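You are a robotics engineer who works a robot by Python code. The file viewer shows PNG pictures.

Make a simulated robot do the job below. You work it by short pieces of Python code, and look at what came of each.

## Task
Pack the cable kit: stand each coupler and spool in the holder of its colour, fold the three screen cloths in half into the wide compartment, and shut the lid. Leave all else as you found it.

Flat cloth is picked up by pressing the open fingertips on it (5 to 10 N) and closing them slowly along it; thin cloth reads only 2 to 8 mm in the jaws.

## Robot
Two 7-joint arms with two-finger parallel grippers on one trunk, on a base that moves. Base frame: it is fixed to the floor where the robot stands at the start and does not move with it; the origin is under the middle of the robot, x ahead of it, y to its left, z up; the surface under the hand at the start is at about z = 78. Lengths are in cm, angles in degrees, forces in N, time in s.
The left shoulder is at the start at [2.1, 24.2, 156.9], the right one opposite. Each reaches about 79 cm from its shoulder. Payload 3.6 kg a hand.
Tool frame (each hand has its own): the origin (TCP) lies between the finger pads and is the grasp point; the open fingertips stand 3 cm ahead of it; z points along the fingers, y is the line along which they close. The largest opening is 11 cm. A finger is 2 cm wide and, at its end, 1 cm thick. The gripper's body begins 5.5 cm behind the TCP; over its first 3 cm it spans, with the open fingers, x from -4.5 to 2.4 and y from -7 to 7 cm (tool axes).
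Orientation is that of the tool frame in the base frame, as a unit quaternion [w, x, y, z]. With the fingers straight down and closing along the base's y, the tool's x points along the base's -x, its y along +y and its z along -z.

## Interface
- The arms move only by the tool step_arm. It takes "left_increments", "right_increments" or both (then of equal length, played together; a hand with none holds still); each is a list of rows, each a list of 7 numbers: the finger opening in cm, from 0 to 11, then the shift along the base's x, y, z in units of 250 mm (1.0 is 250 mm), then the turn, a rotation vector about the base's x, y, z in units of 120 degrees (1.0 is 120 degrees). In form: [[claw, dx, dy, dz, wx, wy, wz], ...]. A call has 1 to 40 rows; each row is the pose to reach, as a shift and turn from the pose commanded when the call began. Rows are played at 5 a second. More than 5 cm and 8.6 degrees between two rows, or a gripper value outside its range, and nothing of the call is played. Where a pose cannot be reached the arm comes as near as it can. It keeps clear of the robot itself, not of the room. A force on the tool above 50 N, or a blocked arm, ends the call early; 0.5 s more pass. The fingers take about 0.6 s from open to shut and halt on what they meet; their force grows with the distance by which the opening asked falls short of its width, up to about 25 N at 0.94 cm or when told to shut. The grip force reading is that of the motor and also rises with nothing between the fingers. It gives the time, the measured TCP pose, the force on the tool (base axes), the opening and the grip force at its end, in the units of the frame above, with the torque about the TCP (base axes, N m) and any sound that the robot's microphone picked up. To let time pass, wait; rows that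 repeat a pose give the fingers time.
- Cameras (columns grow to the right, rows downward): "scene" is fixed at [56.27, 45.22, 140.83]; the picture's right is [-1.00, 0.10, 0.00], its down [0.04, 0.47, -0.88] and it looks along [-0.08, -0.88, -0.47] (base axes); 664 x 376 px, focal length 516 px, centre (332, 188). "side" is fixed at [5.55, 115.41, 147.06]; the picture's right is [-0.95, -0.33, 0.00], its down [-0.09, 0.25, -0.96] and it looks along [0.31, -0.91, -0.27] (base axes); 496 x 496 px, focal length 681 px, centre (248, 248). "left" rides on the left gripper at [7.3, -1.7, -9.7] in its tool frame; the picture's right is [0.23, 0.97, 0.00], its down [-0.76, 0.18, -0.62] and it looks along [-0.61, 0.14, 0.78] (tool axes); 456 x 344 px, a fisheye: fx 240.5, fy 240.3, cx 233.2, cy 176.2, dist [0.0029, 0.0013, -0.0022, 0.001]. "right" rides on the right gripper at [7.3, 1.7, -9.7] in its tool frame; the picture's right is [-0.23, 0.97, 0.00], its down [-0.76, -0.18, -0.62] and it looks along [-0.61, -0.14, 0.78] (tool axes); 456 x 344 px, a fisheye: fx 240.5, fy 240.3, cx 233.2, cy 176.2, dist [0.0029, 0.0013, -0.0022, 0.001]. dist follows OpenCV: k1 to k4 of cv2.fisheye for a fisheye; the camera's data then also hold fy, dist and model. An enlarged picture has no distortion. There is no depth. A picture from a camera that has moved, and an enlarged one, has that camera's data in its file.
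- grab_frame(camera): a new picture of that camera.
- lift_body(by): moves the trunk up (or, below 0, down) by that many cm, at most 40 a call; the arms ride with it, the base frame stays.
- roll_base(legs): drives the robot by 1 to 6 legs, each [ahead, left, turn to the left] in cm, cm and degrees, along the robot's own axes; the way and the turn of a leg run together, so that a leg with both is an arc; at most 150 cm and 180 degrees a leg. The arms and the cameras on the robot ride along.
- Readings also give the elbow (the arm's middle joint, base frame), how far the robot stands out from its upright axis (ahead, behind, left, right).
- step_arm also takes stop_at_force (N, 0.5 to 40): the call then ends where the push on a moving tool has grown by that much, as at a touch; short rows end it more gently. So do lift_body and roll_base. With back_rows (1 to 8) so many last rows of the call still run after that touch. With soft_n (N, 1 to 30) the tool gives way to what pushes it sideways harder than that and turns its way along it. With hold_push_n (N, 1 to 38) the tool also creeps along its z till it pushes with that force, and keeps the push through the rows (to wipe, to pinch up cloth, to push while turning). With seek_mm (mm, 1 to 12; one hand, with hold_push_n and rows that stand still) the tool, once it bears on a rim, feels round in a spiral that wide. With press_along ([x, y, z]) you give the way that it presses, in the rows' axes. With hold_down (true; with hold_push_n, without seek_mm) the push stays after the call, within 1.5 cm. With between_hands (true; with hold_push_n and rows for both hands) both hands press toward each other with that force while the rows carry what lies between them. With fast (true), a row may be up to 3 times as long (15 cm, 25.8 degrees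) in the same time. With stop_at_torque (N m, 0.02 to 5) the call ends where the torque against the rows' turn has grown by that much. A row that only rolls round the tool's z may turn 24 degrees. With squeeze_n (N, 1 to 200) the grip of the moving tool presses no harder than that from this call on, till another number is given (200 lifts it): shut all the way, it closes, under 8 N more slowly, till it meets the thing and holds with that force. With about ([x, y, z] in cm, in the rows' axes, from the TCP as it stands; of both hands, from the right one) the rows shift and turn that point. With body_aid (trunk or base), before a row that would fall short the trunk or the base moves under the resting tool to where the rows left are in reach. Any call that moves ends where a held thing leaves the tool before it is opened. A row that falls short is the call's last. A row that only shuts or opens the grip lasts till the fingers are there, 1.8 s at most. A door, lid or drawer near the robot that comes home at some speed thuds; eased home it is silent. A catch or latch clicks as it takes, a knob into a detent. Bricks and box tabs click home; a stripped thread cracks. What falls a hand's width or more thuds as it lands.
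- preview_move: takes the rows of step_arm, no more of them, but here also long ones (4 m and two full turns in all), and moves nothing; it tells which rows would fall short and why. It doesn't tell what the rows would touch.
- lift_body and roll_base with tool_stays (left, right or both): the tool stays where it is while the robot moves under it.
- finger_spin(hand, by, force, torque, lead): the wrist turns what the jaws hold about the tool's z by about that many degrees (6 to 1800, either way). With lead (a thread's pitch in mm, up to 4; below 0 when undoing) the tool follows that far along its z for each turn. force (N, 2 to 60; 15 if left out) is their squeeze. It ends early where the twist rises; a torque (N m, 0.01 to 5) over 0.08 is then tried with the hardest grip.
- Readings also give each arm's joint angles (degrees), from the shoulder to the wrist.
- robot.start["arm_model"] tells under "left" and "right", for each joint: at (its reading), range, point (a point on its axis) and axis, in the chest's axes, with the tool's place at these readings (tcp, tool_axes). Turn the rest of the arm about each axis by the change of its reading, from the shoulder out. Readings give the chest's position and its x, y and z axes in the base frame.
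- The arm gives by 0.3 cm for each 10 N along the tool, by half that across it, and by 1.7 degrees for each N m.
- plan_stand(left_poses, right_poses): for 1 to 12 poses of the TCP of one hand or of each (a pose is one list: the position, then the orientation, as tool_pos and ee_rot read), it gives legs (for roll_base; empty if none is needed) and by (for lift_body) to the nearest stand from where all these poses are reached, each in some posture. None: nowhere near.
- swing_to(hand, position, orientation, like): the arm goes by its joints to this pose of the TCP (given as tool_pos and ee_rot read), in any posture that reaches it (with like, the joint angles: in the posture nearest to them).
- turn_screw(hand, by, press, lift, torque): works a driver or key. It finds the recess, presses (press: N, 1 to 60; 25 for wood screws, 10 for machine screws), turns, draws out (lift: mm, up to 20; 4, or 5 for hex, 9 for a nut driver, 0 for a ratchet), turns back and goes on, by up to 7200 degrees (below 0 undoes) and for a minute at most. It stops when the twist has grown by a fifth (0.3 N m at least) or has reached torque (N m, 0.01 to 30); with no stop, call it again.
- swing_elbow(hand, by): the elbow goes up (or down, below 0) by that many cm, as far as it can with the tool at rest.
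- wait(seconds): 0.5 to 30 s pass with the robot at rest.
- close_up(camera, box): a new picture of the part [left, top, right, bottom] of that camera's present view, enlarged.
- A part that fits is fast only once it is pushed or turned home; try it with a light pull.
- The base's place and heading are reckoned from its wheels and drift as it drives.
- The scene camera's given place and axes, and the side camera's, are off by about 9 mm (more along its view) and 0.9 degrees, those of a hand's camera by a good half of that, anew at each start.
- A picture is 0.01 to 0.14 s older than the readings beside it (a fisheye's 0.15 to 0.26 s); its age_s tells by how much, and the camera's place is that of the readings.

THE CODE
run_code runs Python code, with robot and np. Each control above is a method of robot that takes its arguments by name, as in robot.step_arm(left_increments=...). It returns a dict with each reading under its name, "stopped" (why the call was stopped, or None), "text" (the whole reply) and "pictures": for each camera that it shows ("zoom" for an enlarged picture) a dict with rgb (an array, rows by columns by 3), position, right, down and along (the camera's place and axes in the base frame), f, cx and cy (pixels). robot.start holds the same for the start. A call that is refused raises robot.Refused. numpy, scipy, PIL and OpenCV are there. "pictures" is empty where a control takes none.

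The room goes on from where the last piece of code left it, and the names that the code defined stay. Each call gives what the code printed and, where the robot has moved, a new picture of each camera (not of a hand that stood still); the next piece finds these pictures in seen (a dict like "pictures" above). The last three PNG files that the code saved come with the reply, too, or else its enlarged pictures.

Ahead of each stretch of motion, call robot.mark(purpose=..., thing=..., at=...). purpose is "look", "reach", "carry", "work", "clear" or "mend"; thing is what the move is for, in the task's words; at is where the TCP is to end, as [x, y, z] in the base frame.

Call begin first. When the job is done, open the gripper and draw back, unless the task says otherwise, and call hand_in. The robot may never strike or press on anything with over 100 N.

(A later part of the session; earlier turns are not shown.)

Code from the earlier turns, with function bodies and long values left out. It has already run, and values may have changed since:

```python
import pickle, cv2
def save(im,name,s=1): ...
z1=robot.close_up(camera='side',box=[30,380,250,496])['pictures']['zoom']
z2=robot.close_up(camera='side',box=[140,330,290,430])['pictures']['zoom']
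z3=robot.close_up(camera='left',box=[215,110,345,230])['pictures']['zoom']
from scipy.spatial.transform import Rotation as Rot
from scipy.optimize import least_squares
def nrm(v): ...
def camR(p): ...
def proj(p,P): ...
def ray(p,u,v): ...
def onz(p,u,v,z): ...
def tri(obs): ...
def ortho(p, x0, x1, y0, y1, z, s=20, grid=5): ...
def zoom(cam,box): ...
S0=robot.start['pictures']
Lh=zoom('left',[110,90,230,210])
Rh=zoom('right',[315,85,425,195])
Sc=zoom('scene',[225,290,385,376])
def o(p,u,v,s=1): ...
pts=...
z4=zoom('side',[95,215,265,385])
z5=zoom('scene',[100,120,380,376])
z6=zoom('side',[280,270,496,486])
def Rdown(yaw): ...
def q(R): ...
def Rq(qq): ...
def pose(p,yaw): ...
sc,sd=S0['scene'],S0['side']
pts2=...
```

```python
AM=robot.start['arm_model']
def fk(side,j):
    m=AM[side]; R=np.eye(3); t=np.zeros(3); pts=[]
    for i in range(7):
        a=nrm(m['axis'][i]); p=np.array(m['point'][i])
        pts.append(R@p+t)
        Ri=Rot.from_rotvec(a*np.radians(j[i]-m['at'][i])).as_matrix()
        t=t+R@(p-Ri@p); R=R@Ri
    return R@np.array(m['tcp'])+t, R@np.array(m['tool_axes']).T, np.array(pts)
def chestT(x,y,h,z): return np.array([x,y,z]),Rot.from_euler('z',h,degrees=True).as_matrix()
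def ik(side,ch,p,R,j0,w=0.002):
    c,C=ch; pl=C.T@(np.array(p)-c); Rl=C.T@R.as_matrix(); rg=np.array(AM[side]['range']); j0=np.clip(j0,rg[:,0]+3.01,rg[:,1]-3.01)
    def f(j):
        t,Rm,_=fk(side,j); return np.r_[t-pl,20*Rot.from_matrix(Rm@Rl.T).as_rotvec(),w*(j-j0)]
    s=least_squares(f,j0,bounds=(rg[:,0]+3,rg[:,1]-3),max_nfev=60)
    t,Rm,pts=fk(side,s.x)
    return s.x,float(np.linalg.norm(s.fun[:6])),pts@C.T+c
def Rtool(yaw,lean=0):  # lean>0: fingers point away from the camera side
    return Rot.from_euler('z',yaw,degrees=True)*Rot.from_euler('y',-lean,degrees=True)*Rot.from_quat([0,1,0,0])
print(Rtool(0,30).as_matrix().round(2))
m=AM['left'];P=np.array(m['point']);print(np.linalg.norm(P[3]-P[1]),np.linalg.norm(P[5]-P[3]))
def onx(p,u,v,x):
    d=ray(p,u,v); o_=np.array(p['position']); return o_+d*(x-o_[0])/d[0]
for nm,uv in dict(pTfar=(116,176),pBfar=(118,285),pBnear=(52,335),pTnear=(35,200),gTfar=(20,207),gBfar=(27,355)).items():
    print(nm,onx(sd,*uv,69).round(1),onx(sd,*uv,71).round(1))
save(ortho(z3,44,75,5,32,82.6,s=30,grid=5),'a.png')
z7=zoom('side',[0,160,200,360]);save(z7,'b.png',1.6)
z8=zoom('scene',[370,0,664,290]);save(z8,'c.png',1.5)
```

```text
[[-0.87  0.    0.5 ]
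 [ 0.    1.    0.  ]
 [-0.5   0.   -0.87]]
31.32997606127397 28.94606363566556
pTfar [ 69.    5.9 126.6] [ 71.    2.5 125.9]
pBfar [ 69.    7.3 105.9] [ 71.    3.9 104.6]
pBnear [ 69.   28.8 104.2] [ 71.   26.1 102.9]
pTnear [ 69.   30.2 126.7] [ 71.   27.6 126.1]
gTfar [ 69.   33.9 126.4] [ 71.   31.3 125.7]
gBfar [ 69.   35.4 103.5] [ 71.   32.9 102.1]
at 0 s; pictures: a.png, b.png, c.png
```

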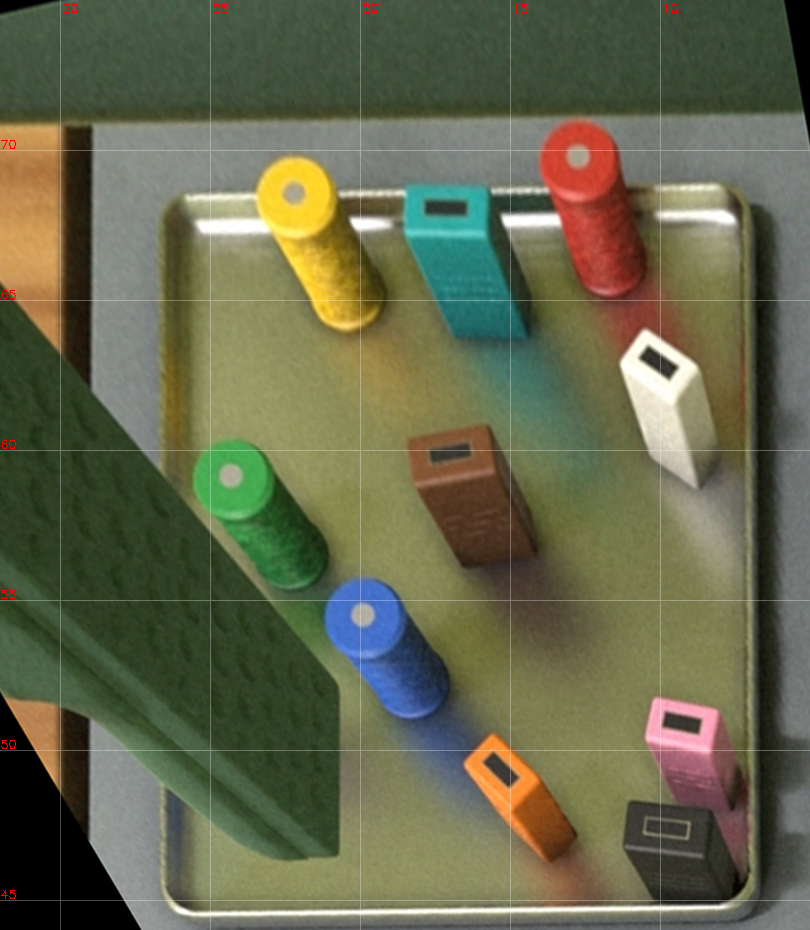

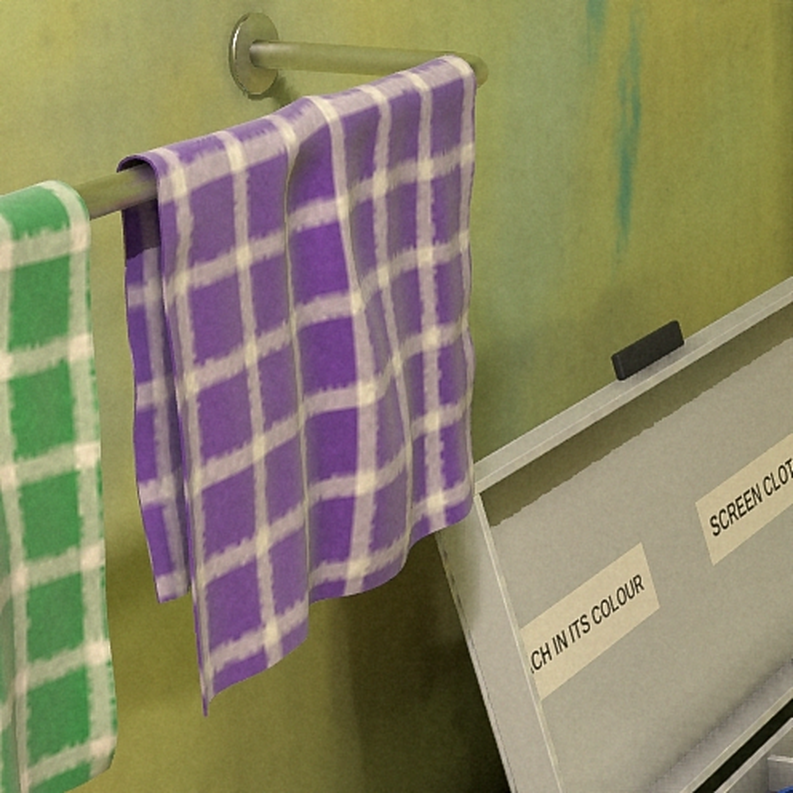

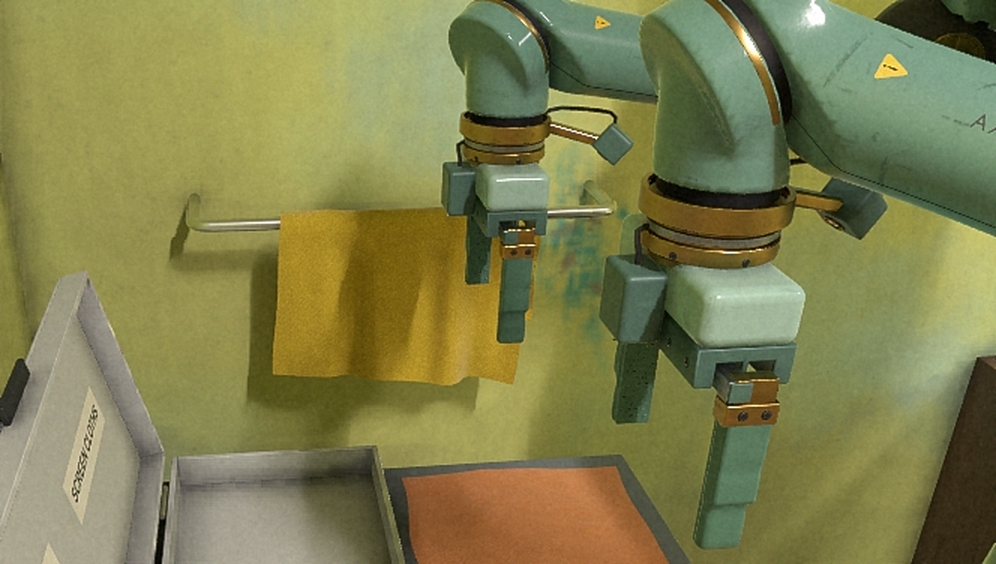

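```python
j0=np.array(AM['left']['at'])
for p in ([80,24,110],[76,-10,100],[75,45,100]):
    r=robot.plan_stand(left_poses=[pose(p,0)]); print(p,r['text'].replace('\n',' '))
r=robot.plan_stand(left_poses=[pose([58,-24,92],-90)],right_poses=[pose([58,-41,92],90)]); print(r['text'].replace('\n',' '))
r=robot.plan_stand(left_poses=[pose([58,-24,92],0)],right_poses=[pose([58,-41,92],0)]); print(r['text'].replace('\n',' '))
tests=[([61.4,-14.5,84],-30,0),([61.4,-14.5,84],0,0),([61.4,-14.5,84],90,0),([61.4,-14.5,84],-90,0),([48,-14,84],0,0),([48,-14,84],90,0),([48,-14,84],-90,0),([48,10,84],0,0),([59,24,84],0,0),([63,10,84],-45,0),([69,22,84],0,25),([69.7,12.7,84],0,25),([61.4,-1,92],0,0)]
for h,cz in ((-30,120),(-45,120),(-45,125),(-60,120)):
    print('heading',h,'chest',cz)
    ch=chestT(0.1,0,h,cz)
    for p,yaw,lean in tests:
        j,e,pts_=ik('left',ch,p,Rtool(yaw,lean),np.array([60,20,-40,50,54,-110,88]))
        print('  ',p,yaw,lean,'err %.2f'%e,j.round(0),'elbow',pts_[3].round(0))
```

```text
[80, 24, 110] legs: [[120.0, 0.0, 0.0], [0.0, 0.0, 15.0]] by: 0.0
[76, -10, 100] legs: [[0.0, 0.0, -60.0]] by: -50.0
[75, 45, 100] legs: [[120.0, 7.5, 0.0], [0.0, 0.0, 15.0]] by: -20.0
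legs: None by: None
legs: None by: None
heading -30 chest 120
   [61.4, -14.5, 84] -30 0 err 0.62 [ 70.  -2. -45.  11.  69. -92.  37.] elbow [ 38.   2. 111.]
   [61.4, -14.5, 84] 0 0 err 0.62 [ 70.  -2. -45.  11.  69. -92.  67.] elbow [ 38.   2. 111.]
   [61.4, -14.5, 84] 90 0 err 0.62 [ 69.  -3. -30.  11.  55. -93. 156.] elbow [ 38.   2. 111.]
   [61.4, -14.5, 84] -90 0 err 0.62 [ 69.  -2. -40.  11.  65. -92. -23.] elbow [ 38.   2. 111.]
   [48, -14, 84] 0 0 err 0.00 [  44.   12.  -45.   75.   83. -127.  114.] elbow [36. 12. 99.]
   [48, -14, 84] 90 0 err 1.01 [  32.  -20.    5.   76.   30. -134.  169.] elbow [24.  2. 97.]
   [48, -14, 84] -90 0 err 0.00 [  47.   14.  -49.   75.   85. -124.   25.] elbow [ 37.  13. 100.]
   [48, 10, 84] 0 0 err 0.00 [  30.   58.  -47.  110.   95. -108.  105.] elbow [ 36.  36. 105.]
   [59, 24, 84] 0 0 err 0.00 [  20.   60.  -22.   84.   96. -107.   70.] elbow [ 34.  39. 105.]
   [63, 10, 84] -45 0 err 0.00 [  41.   38.  -30.   68.   86. -117.   32.] elbow [ 39.  26. 102.]
   [69, 22, 84] 0 25 err 0.00 [ 27.  54. -26.  77.  66. -79.  59.] elbow [ 36.  36. 104.]
   [69.7, 12.7, 84] 0 25 err 0.00 [ 37.  43. -33.  72.  60. -86.  67.] elbow [ 38.  29. 102.]
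   [61.4, -1, 92] 0 0 err 0.00 [  53.   27.  -35.   69.   96. -135.   99.] elbow [ 41.  19. 105.]
heading -45 chest 120
   [61.4, -14.5, 84] -30 0 err 0.00 [  48.   26.  -32.   59.   79. -117.   65.] elbow [ 43.   8. 102.]
   [61.4, -14.5, 84] 0 0 err 0.00 [  47.   25.  -29.   59.   78. -119.   94.] elbow [ 43.   8. 102.]
   [61.4, -14.5, 84] 90 0 err 0.00 [  44.    5.   11.   59.   42. -129.  169.] elbow [ 37.   1. 100.]
   [61.4, -14.5, 84] -90 0 err 0.00 [  49.   27.  -35.   59.   81. -116.    5.] elbow [ 44.   9. 103.]
   [48, -14, 84] 0 0 err 0.00 [  36.   33.  -41.   94.   92. -127.  127.] elbow [42. 14. 99.]
   [48, -14, 84] 90 0 err 0.28 [  27.  -20.   21.   94.   29. -145.  169.] elbow [23. -2. 95.]
   [48, -14, 84] -90 0 err 0.00 [  39.   36.  -47.   94.   93. -122.   37.] elbow [ 43.  14. 101.]
   [48, 10, 84] 0 0 err 0.00 [ 30.  86. -63. 122.  89. -76. 106.] elbow [ 43.  35. 117.]
   [59, 24, 84] 0 0 err 0.00 [  -9.   37.   38.   96.   90. -139.   71.] elbow [32. 31. 96.]
   [63, 10, 84] -45 0 err 0.00 [  15.   62.  -18.   86.   96. -105.   38.] elbow [ 42.  30. 106.]
   [69, 22, 84] 0 25 err 0.00 [ -6.  40.  31.  89.  58. -96.  49.] elbow [34. 30. 97.]
   [69.7, 12.7, 84] 0 25 err 0.00 [  3.  52.   3.  88.  61. -90.  70.] elbow [ 39.  30. 101.]
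   [61.4, -1, 92] 0 0 err 0.00 [  44.   58.  -41.   89.  108. -120.  105.] elbow [ 47.  24. 109.]
heading -45 chest 125
   [61.4, -14.5, 84] -30 0 err 0.00 [  47.   23.  -33.   50.   72. -105.   56.] elbow [ 43.   7. 107.]
   [61.4, -14.5, 84] 0 0 err 0.00 [  46.   22.  -30.   50.   70. -107.   85.] elbow [ 42.   7. 106.]
   [61.4, -14.5, 84] 90 0 err 0.00 [  43.   13.   -7.   50.   51. -113.  169.] elbow [ 39.   4. 105.]
   [61.4, -14.5, 84] -90 0 err 0.00 [  48.   25.  -37.   50.   75. -104.   -4.] elbow [ 43.   7. 107.]
   [48, -14, 84] 0 0 err 0.00 [  32.   30.  -41.   88.   81. -117.  118.] elbow [ 40.  14. 102.]
   [48, -14, 84] 90 0 err 0.00 [  22.  -15.   17.   88.   28. -133.  168.] elbow [23.  1. 98.]
   [48, -14, 84] -90 0 err 0.00 [  35.   33.  -47.   88.   83. -113.   28.] elbow [ 42.  14. 104.]
   [48, 10, 84] 0 0 err 0.00 [ 22.  80. -61. 115.  82. -72. 104.] elbow [ 43.  34. 118.]
   [59, 24, 84] 0 0 err 0.00 [ 28.  90. -72.  89. 105. -54.  58.] elbow [ 42.  36. 123.]
   [63, 10, 84] -45 0 err 0.00 [ 16.  59. -24.  79.  90. -96.  32.] elbow [ 42.  29. 109.]
   [69, 22, 84] 0 25 err 0.00 [ -9.  44.  21.  82.  56. -80.  49.] elbow [ 34.  32. 103.]
   [69.7, 12.7, 84] 0 25 err 0.00 [ 11.  64. -28.  81.  63. -67.  77.] elbow [ 42.  31. 111.]
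   [61.4, -1, 92] 0 0 err 0.00 [  36.   53.  -34.   85.   99. -116.  100.] elbow [ 45.  23. 110.]
heading -60 chest 120
   [61.4, -14.5, 84] -30 0 err 0.00 [  29.   51.  -27.   80.   93. -113.   76.] elbow [ 49.  11. 103.]
   [61.4, -14.5, 84] 0 0 err 0.00 [  30.   52.  -28.   80.   93. -112.  105.] elbow [ 49.  12. 104.]
   [61.4, -14.5, 84] 90 0 err 0.00 [  36.    2.   41.   80.   32. -140.  161.] elbow [35. -5. 96.]
   [61.4, -14.5, 84] -90 0 err 0.00 [  29.   50.  -25.   80.   92. -114.   16.] elbow [ 48.  11. 103.]
   [48, -14, 84] 0 0 err 0.01 [  21.   56.  -34.  109.   94. -113.  132.] elbow [ 48.  15. 103.]
   [48, -14, 84] 90 0 err 0.00 [  25.  -20.   40.  109.   28. -150.  164.] elbow [22. -7. 94.]
   [48, -14, 84] -90 0 err 0.00 [  27.   59.  -43.  109.   95. -107.   42.] elbow [ 49.  15. 105.]
   [48, 10, 84] 0 0 err 0.00 [ 38. 107. -90. 129.  77. -51. 107.] elbow [ 47.  29. 125.]
   [59, 24, 84] 0 0 err 0.00 [ -23.   26.   66.  100.   91. -145.   66.] elbow [31. 26. 95.]
   [63, 10, 84] -45 0 err 0.00 [ 43.  99. -84.  96. 108. -58.  28.] elbow [ 49.  27. 122.]
   [69, 22, 84] 0 25 err 0.00 [ -17.   27.   63.   95.   58. -101.   39.] elbow [33. 24. 94.]
   [69.7, 12.7, 84] 0 25 err 0.00 [ -12.   30.   48.   98.   54. -104.   54.] elbow [35. 22. 94.]
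   [61.4, -1, 92] 0 0 err 0.00 [ 43.  92. -61. 103. 112. -86.  97.] elbow [ 50.  24. 120.]
at 0 s; pictures: scene, side
```

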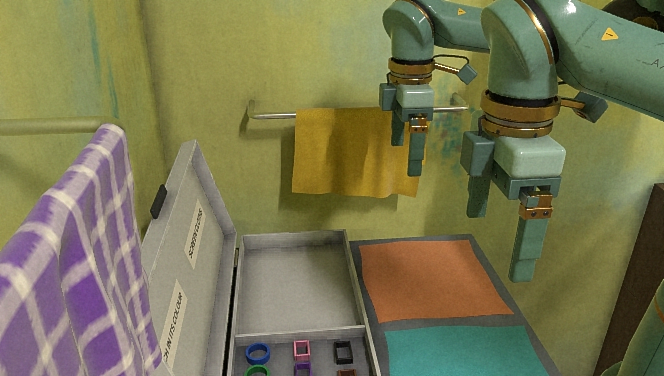

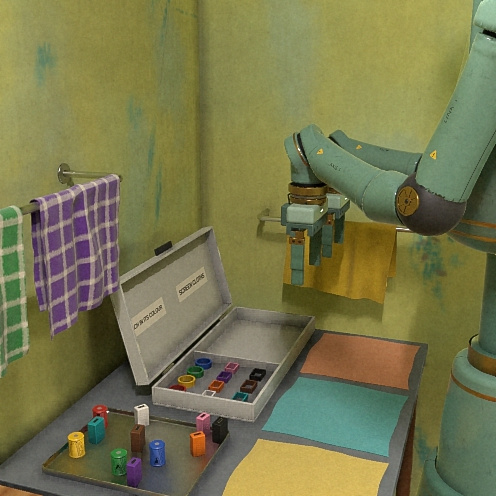

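```python
def toolpose(r,side='left'): return np.array(r[side+'_tool_pos'],float),Rq(r[side+'_ee_rot'])
def draw(p,polys,s=1,col=(255,0,0),im=None):
    if im is None: im=cv2.resize(p['rgb'],None,fx=s,fy=s,interpolation=cv2.INTER_CUBIC)
    for P in polys:
        uv=(proj(p,np.array(P))+0.5)*s-0.5
        cv2.polylines(im,[np.round(uv*16).astype(np.int32)],False,col,1,cv2.LINE_AA,4)
    return im
def fingers(t,R,gap):
    out=[]
    for sg in (1,-1):
        y=sg*gap/2
        out.append([t+R.apply(v) for v in ([1,y,-3],[1,y,3],[-1,y,3],[-1,y,-3])])
        out.append([t+R.apply(v) for v in ([1,y,3],[1,y+sg,3],[1,y+sg,0])])
    return out
t0,R0=toolpose(robot.start)
fa=zoom('left',[60,95,170,205]); fb=zoom('left',[290,130,400,240])
save(draw(fa,fingers(t0,R0,11),2),'a.png');save(draw(fb,fingers(t0,R0,11),2),'b.png')
```

```text
at 0 s; pictures: a.png, b.png
```

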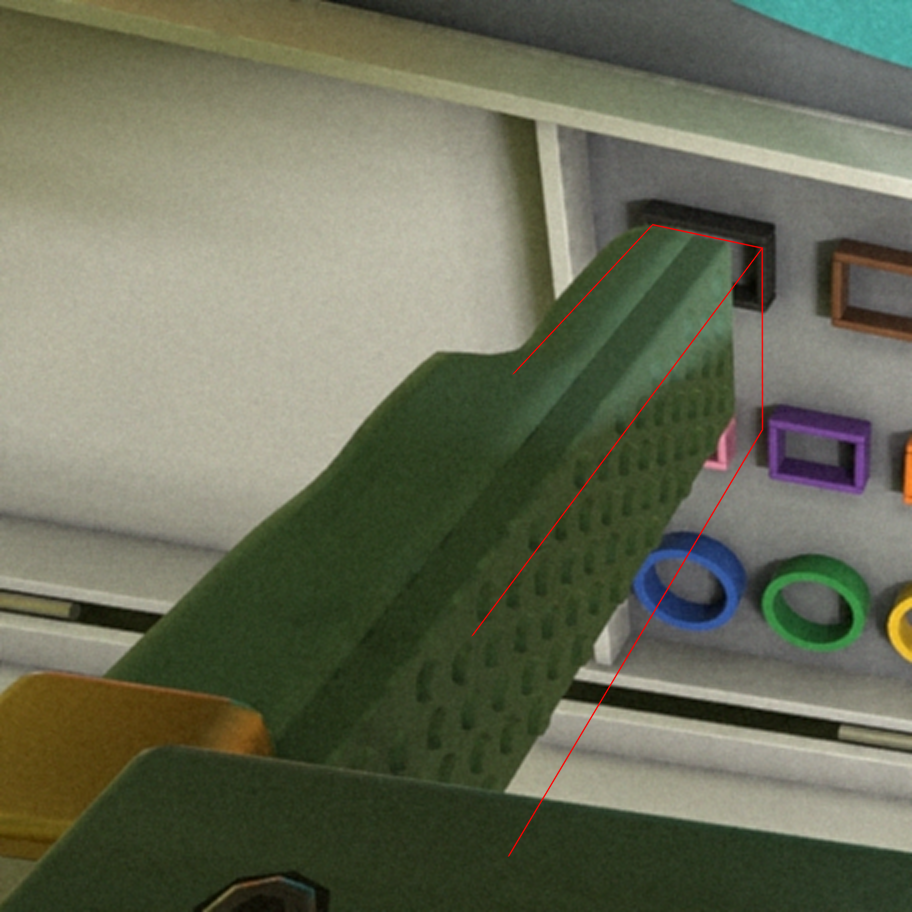

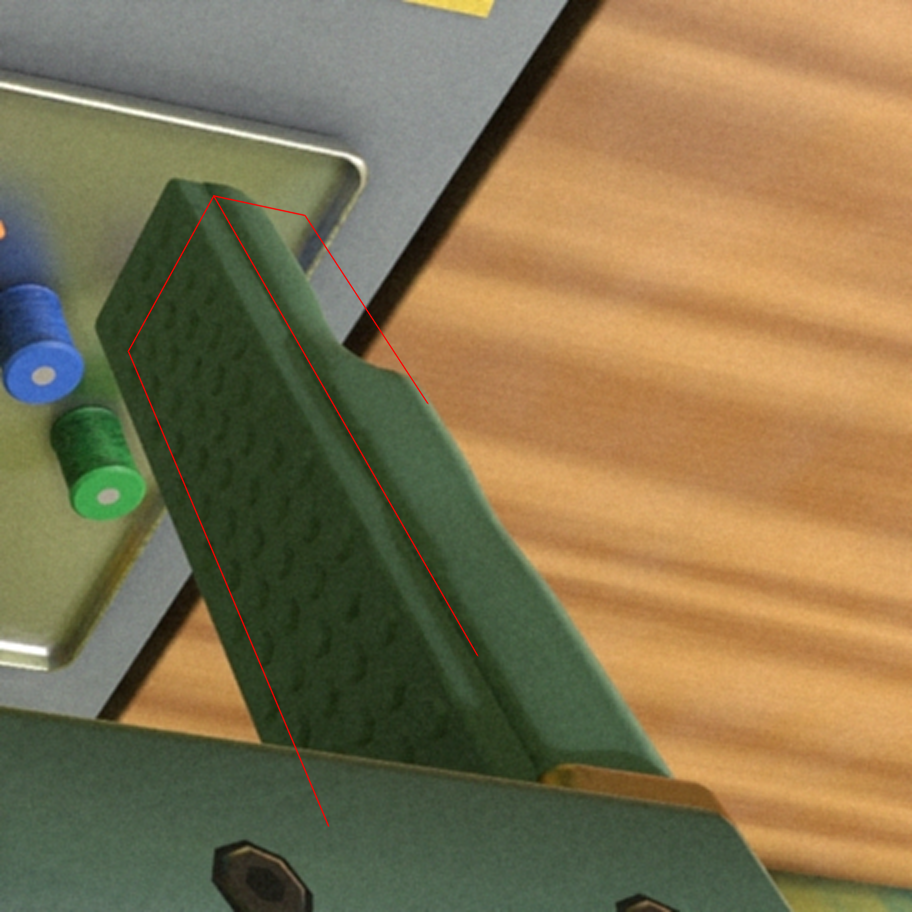

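```python
from scipy.spatial.transform import Slerp
last=robot.start
def show(r,sides=('left',)):
    s='t %.1f stop=%s'%(r['t'],r['stopped'])
    for sd_ in sides:
        t,R=toolpose(r,sd_); M=R.as_matrix()
        s+='\n %s pos %s z_ax %s yaw %.1f gap %.2f gripF %.1f F %s T %s j %s elbow %s'%(sd_,t.round(2),M[:,2].round(3),np.degrees(np.arctan2(-M[0,1],M[1,1])),r[sd_+'_finger_gap'],r[sd_+'_gripper_force'],r[sd_+'_force'],r[sd_+'_wrist_torque'],np.round(r[sd_+'_joint angles']),r[sd_+'_elbow'])
    extra=[l for l in r['text'].split('\n') if not any(l.startswith(k) for k in ('t:','left_','right_','trunk travel','robot x','stands out','chest','at '))]
    print(s,extra if extra else '')
grip={'left':11.0,'right':11.0}
def mkpath(side,wps,v=3.5,w=7.0,rnd=4.0,n=None,r=None):
    # wps: list of (pos,R or None,grip or None); returns list of (pos,R,grip), corners rounded
    t,R=toolpose(r or last,side)
    P=[t];Rs=[R];G=[grip[side]]
    for p,Rr,g in wps:
        P.append(np.array(p,float));Rs.append(Rs[-1] if Rr is None else Rr);G.append(G[-1] if g is None else g)
    c=[max(np.linalg.norm(P[i+1]-P[i])/v,np.degrees((Rs[i+1]*Rs[i].inv()).magnitude())/w,1e-3) for i in range(len(P)-1)]
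    S=np.r_[0,np.cumsum(c)]; sl=Slerp(S,Rot.concatenate(Rs)); P=np.array(P)
    lin=lambda s:np.array([np.interp(s,S,P[:,k]) for k in range(3)])
    def pos(s):
        for i in range(1,len(P)-1):
            la=np.linalg.norm(P[i]-P[i-1])+1e-6; lb=np.linalg.norm(P[i+1]-P[i])+1e-6
            a=c[i-1]*min(0.5,rnd/la); b=c[i]*min(0.5,rnd/lb)
            if S[i]-a<s<S[i]+b:
                u=0.5*(s-S[i]+a)/a if s<S[i] else 0.5+0.5*(s-S[i])/b
                return (1-u)**2*lin(S[i]-a)+2*u*(1-u)*P[i]+u*u*lin(S[i]+b)
        return lin(s)
    N=n or int(np.ceil(S[-1]+2))
    wt=np.ones(N)
    if N>=4: wt[0]=0.45;wt[1]=0.85;wt[-1]=0.3;wt[-2]=0.65
    elif N==3: wt[:]=[0.8,1,0.5]
    ss=np.minimum(np.cumsum(wt)/wt.sum()*S[-1],S[-1])
    return [(pos(s),sl(s),float(np.interp(s,S,G))) for s in ss]
def rows_of(side,path,r=None):
    t,R=toolpose(r or last,side)
    return [[float(np.clip(g,0,11))]+[float(a) for a in (p-t)/25]+[float(a) for a in np.degrees((Rr*R.inv()).as_rotvec())/120] for p,Rr,g in path]
def play(paths,quiet=False,**kw):
    global last
    a={s+'_increments':rows_of(s,p) for s,p in paths.items()}
    last=robot.step_arm(**a,**kw)
    for s,p in paths.items(): grip[s]=p[-1][2]
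    if not quiet: show(last,tuple(paths))
    return last
def go(side,wps,v=3.5,w=7.0,rnd=4.0,n=None,**kw): return play({side:mkpath(side,wps,v,w,rnd,n)},**kw)
def prev(side,wps,**k):
    print(robot.preview_move(**{side+'_increments':rows_of(side,mkpath(side,wps,**k))})['text'])
robot.mark(purpose='reach',thing='black coupler',at=[34.7,1.7,112.3])
last=robot.roll_base(legs=[[0,0,-45]],tool_stays='left'); show(last,('left','right')); print(last['robot x, y, heading'],last['chest position'],last['stands out'])
prev('left',[([45,13,100],Rtool(0),None)])
```

```text
t 7.6 stop=None
 left pos [ 34.63   2.1  112.35] z_ax [-0.     0.002 -1.   ] yaw 0.6 gap 11.00 gripF 0.0 F [0.0, -0.2, -0.2] T [0.03, -0.01, 0.01] j [ -18.   17.   -8.  124.   61. -130.  108.] elbow [19.7, 26.61, 127.5]
 right pos [  5.18 -47.36 107.99] z_ax [-0.003 -0.003 -1.   ] yaw -44.0 gap 11.00 gripF 0.0 F [0.0, 0.0, -0.2] T [0.01, 0.01, 0.0] j [  7.  -1.  12.  91. 136. 120. 127.] elbow [-10.91, -23.31, 126.2] 
[-0.17, -0.47, -44.4] [0.05, -0.08, 156.89] [43.0, 32.0, 39.0, 37.0]
every row is in reach
at 8 s; pictures: scene, right, left, side
```

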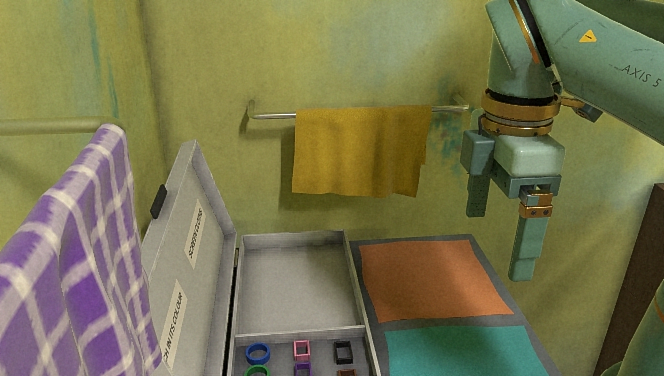

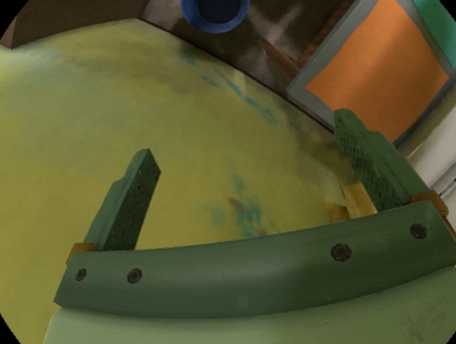

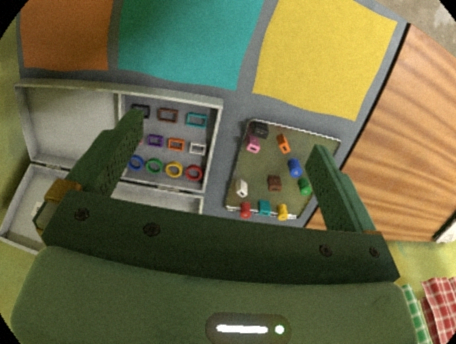

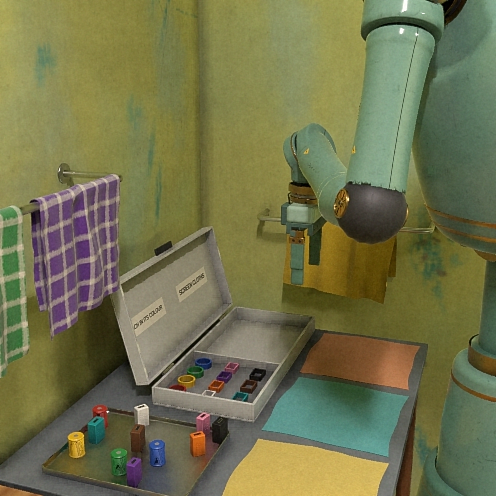

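```python
views=[]
def snap(tag,boxes=(),side='left'):
    t,R=toolpose(last,side); out=[]
    p=robot.grab_frame(camera=side)['pictures'][side]; p['t']=t;p['R']=R;p['tag']=tag;p['gap']=last[side+'_finger_gap'];p['side']=side;out.append(p)
    for b in boxes:
        z=zoom(side,b); z['t']=t;z['R']=R;z['tag']=tag;z['gap']=p['gap'];z['side']=side;out.append(z)
    views.append(out); return out
vR_turn=seen['right']
V0=snap('start',[[110,90,230,210],[215,110,345,230]])
robot.mark(purpose='reach',thing='black coupler',at=[45,12,99])
go('left',[([45,12,99],Rtool(0),None)])
last=robot.lift_body(by=-29,tool_stays='left'); show(last,('left','right')); print(last['chest position'],last['chest axes'],last['stands out'])
```

```text
t 9.7 stop=None
 left pos [44.98 12.01 98.99] z_ax [-0.002  0.004 -1.   ] yaw 0.2 gap 11.00 gripF 0.0 F [-0.1, 0.0, 0.0] T [0.0, -0.02, 0.01] j [-16.  28.  -2.  88.  53. -85.  70.] elbow [25.3, 29.7, 129.71] ["left joints allow a turn about the tool's z of: [270.0, -130.0]"]
t 14.5 stop=None
 left pos [44.99 12.03 99.03] z_ax [-0.     0.004 -1.   ] yaw 0.3 gap 11.00 gripF 0.1 F [-0.1, -0.1, -0.2] T [0.01, -0.02, 0.01] j [ -33.   58.   29.  139.  108. -126.  118.] elbow [34.21, 38.5, 114.1]
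 right pos [  5.2  -47.38  79.04] z_ax [-0.003 -0.003 -1.   ] yaw -44.0 gap 11.00 gripF 0.1 F [-0.3, -0.1, 0.0] T [0.0, -0.04, 0.0] j [  6.  -1.  12.  98. 137. 122. 126.] elbow [-10.99, -23.41, 96.6] 
[2.04, -1.96, 127.85] [[0.7147, -0.695, -0.0781], [0.6972, 0.7169, -0.0001], [0.0561, -0.0544, 0.9969]] [43.0, 32.0, 59.0, 37.0]
at 15 s; pictures: scene, right, left, side, 042_zoom.png, 043_zoom.png
```

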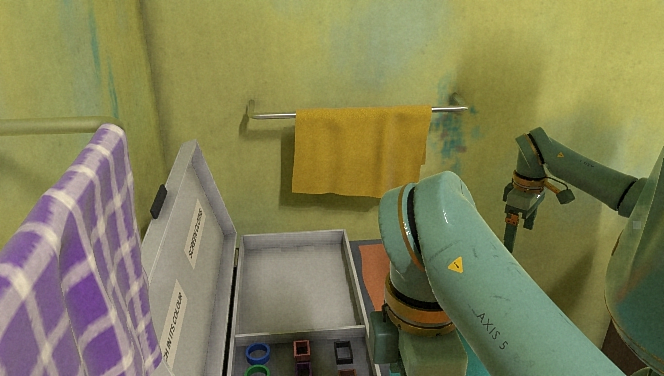

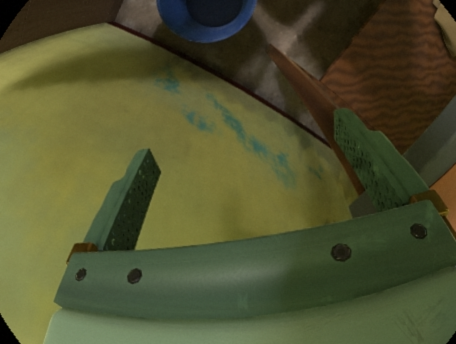

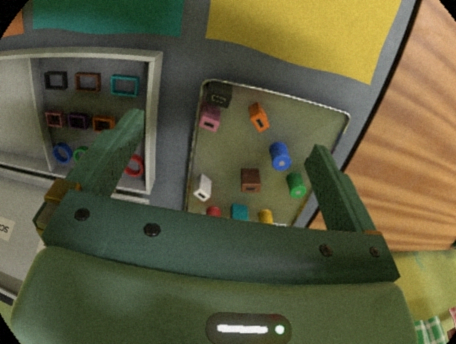

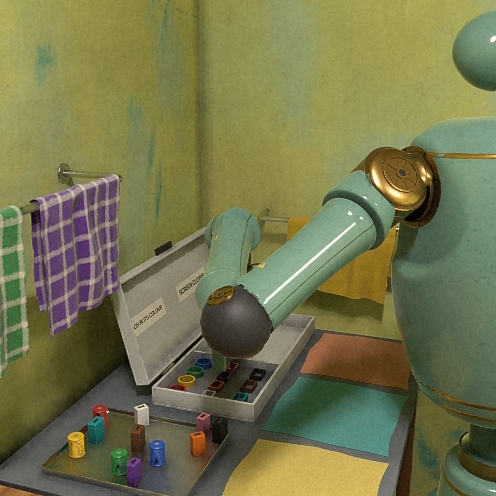

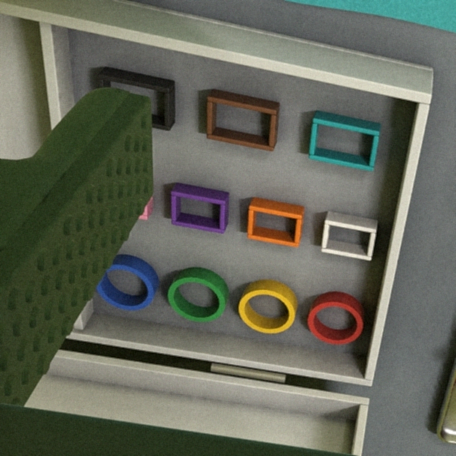

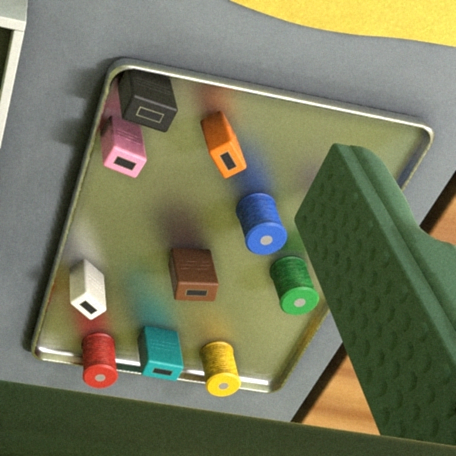

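```python
V1=snap('v1',[[185,80,325,230],[30,50,170,190]])
save(V1[1],'a.png',2);save(V1[2],'b.png',2)
save(zoom('side',[340,330,496,496]),'c.png',1.2)
print(tri([o(vR_turn,215,3),o(seen['right'],207,-3)]), onz(vR_turn,215,3,25),onz(seen['right'],207,-3,25), onz(seen['right'],207,42,25), onz(seen['right'],256,0,25))
print('floor/wall',onz(seen['right'],200,65,0),onz(seen['right'],300,118,0),onz(seen['right'],115,24,0),'leg',onz(seen['right'],272,47,0))
```

```text
(array([ -6.9827622 , -40.92961335,  25.03761692]), [0.16, 0.16]) [ -7.00654946 -41.09318992  25.        ] [ -6.96704152 -40.76594434  25.        ] [ -0.7434063  -50.99125161  25.        ] [  3.46735229 -35.04675461  25.        ]
floor/wall [  0.74556942 -63.74012386   0.        ] [ 45.56434413 -60.24906989   0.        ] [-36.29647922 -64.27159091   0.        ] leg [ 18.79425308 -43.78518694   0.        ]
at 15 s; pictures: a.png, b.png, c.png
```

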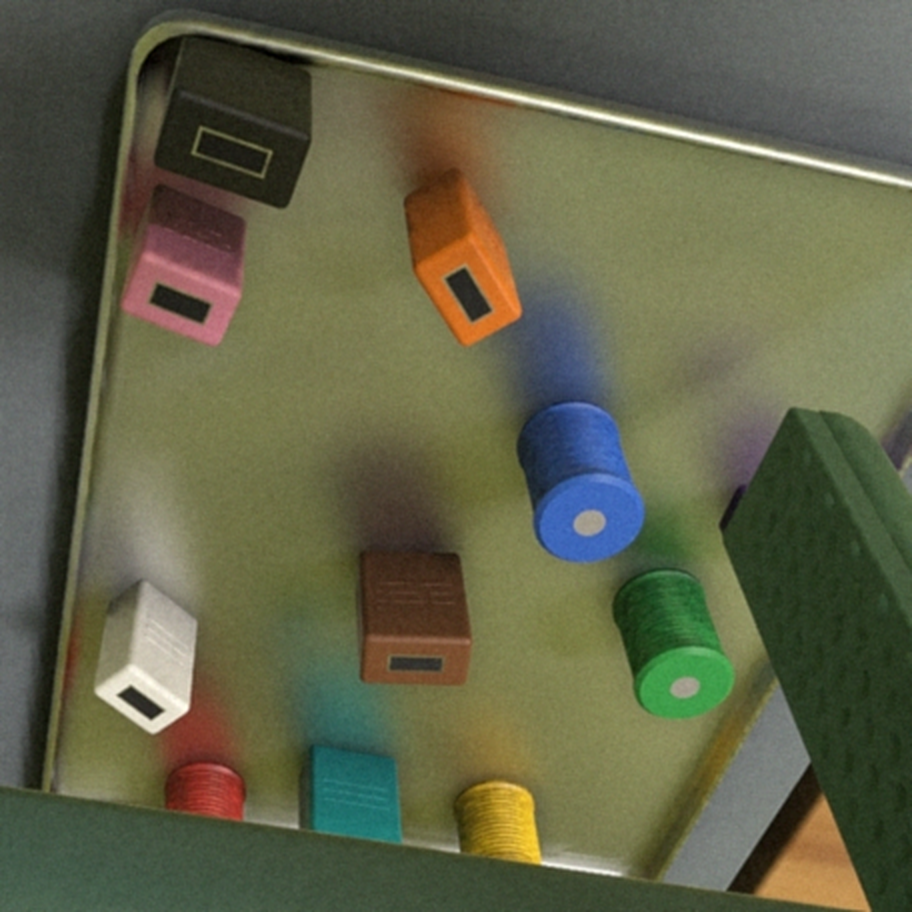

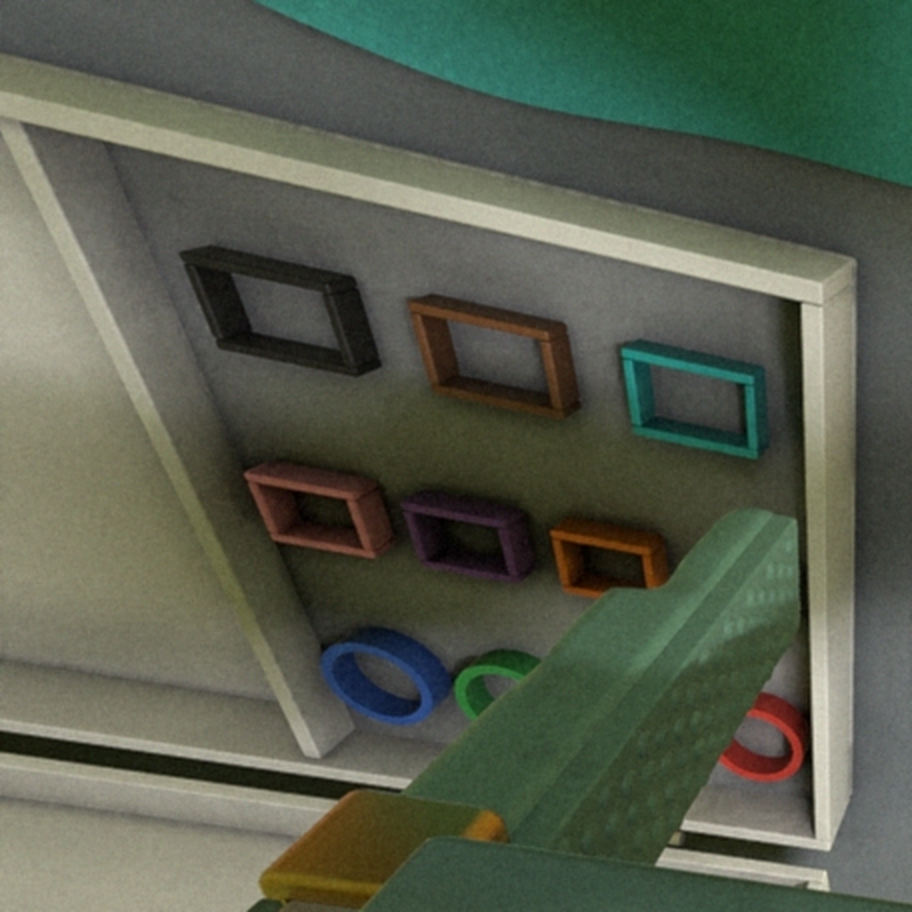

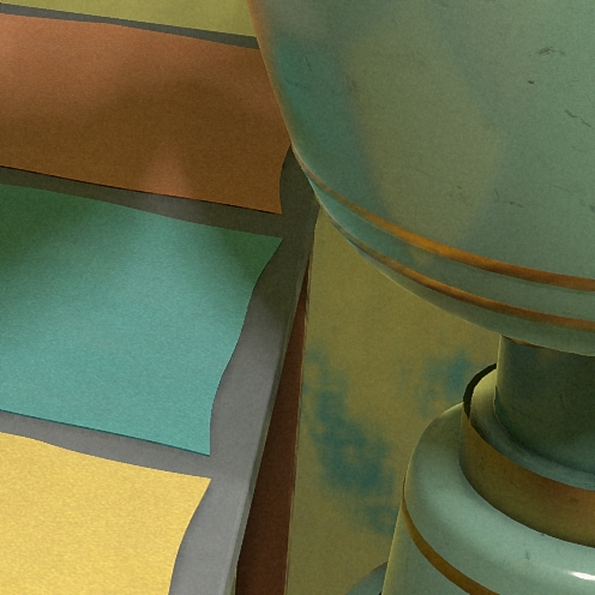

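```python
from scipy.spatial import ConvexHull
from scipy.ndimage import map_coordinates, gaussian_filter
PAR={}
for s_ in ('left','right'):
    for i in range(6): PAR['c%s%d'%(s_[0],i)]=0.0
def cam(p,P=None):
    P=P or PAR
    if 't' not in p: return p
    k='c'+p['side'][0]; t,R=p['t'],p['R']
    dc=np.array([P[k+str(i)] for i in range(3)]); dr=np.radians([P[k+str(i)] for i in range(3,6)])
    v=np.array([P.get(p['tag']+'_%d'%i,0.0) for i in range(6)])
    Rv=Rot.from_rotvec(np.radians(v[3:])); Rc=Rot.from_rotvec(R.apply(dr))
    M=(Rv*Rc).apply(camR(p))
    d=dict(p); d['position']=t+v[:3]+Rv.apply(p['position']-t+R.apply(dc)); d['right'],d['down'],d['along']=M
    return d
def vtool(p,P=None):
    P=P or PAR
    v=np.array([P.get(p['tag']+'_%d'%i,0.0) for i in range(6)])
    return p['t']+v[:3],Rot.from_rotvec(np.radians(v[3:]))*p['R']
# camera from the fingertips
for z in (fa,fb): z.update(t=t0,R=R0,tag='fing',side='left',gap=11.0)
fobs=[(o(fa,728,241,2),[0.97,-5.5,2.97]),(o(fa,735,415,2),[-0.97,-5.5,2.97]),(o(fb,170,180,2),[0.97,5.5,2.97]),(o(fb,95,323,2),[-0.97,5.5,2.97])]
def fres(P):
    return np.concatenate([proj(cam(p,P),t0+R0.apply(X))-[u,v] for (p,u,v),X in fobs])/2.0
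def solve(resf,free,loss='soft_l1',verbose=False):
    names=list(free); x0=np.array([PAR.get(n,0.0) for n in names]); mu=np.array([free[n][0] for n in names]); sg=np.array([free[n][1] for n in names])
    def f(x):
        P=dict(PAR); P.update(zip(names,x)); r=resf(P)
        if loss: r=np.sign(r)*np.sqrt(np.log1p(r*r))
        return np.r_[r,(x-mu)/sg]
    s=least_squares(f,x0,x_scale=np.minimum(sg,1),diff_step=None,max_nfev=15)
    PAR.update(zip(names,map(float,s.x)))
    return dict(zip(names,np.sqrt(np.diag(np.linalg.inv(s.jac.T@s.jac)))))
camfree={**{'cl%d'%i:(0,0.4) for i in range(3)},**{'cl%d'%i:(0,0.4) for i in range(3,6)}}
solve(fres,camfree,loss=None); print({k:round(v,3) for k,v in PAR.items() if k[:2]=='cl'},fres(PAR).round(1))
a,b=cam(V0[1]),cam(V1[2])
for nm,p1,p2 in [('teal1',(315,123),(622,349)),('teal3',(375,169),(758,457)),('br1',(208,102),(408,303)),('br3',(274,150),(565,418)),('pur1',(172,196),(401,503)),('pur3',(225,233),(517,582)),('red',(334,323),(764,748)),('caseFL',(432,94),(822,283))]:
    P_,e=tri([o(a,*p1),o(b,*p2,2)]); print(nm,P_.round(2),e)
a,b=cam(V0[2]),cam(V1[1])
for nm,p1,p2 in [('black',(150,115),(231,153)),('pink',(125,163),(180,303)),('orange',(228,160),(467,294)),('blue',(266,240),(589,522)),('green',(299,302),(684,687)),('brown',(197,292),(415,663)),('white',(89,307),(140,702))]:
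    P_,e=tri([o(a,*p1),o(b,*p2,2)]); print(nm,P_.round(2),e)
save(ortho(cam(V1[2]),42,68,-20,4,80.3,s=35,grid=2),'a.png')
save(ortho(cam(V0[1]),42,68,-20,4,80.3,s=35,grid=2),'b.png')
```

```text
{'cl0': 0.062, 'cl1': 0.328, 'cl2': -0.252, 'cl3': -0.287, 'cl4': -0.098, 'cl5': 0.313} [ 0.5 -0.3 -0.3 -0.1  0.3 -0.7 -0.5  1.2]
teal1 [47.49 -3.19 80.32] [0.02, 0.02]
teal3 [49.93  0.53 79.89] [0.16, 0.16]
br1 [47.64 -9.09 80.24] [0.0, 0.0]
br3 [50.08 -5.39 79.83] [0.14, 0.14]
pur1 [ 54.18 -11.02  80.19] [0.02, 0.02]
pur3 [56.24 -7.82 80.19] [0.14, 0.14]
red [63.31 -0.3  78.4 ] [0.17, 0.17]
caseFL [44.15  2.81 80.91] [0.1, 0.1]
black [48.09 11.31 81.07] [0.08, 0.08]
pink [51.75 10.82 81.05] [0.1, 0.1]
orange [50.43 17.37 80.3 ] [0.08, 0.08]
blue [56.7  22.92 79.22] [0.08, 0.08]
green [61.37 27.51 79.78] [0.14, 0.14]
brown [60.86 18.92 81.39] [0.14, 0.14]
white [63.79 11.67 81.65] [0.13, 0.13]
at 15 s; pictures: a.png, b.png
```

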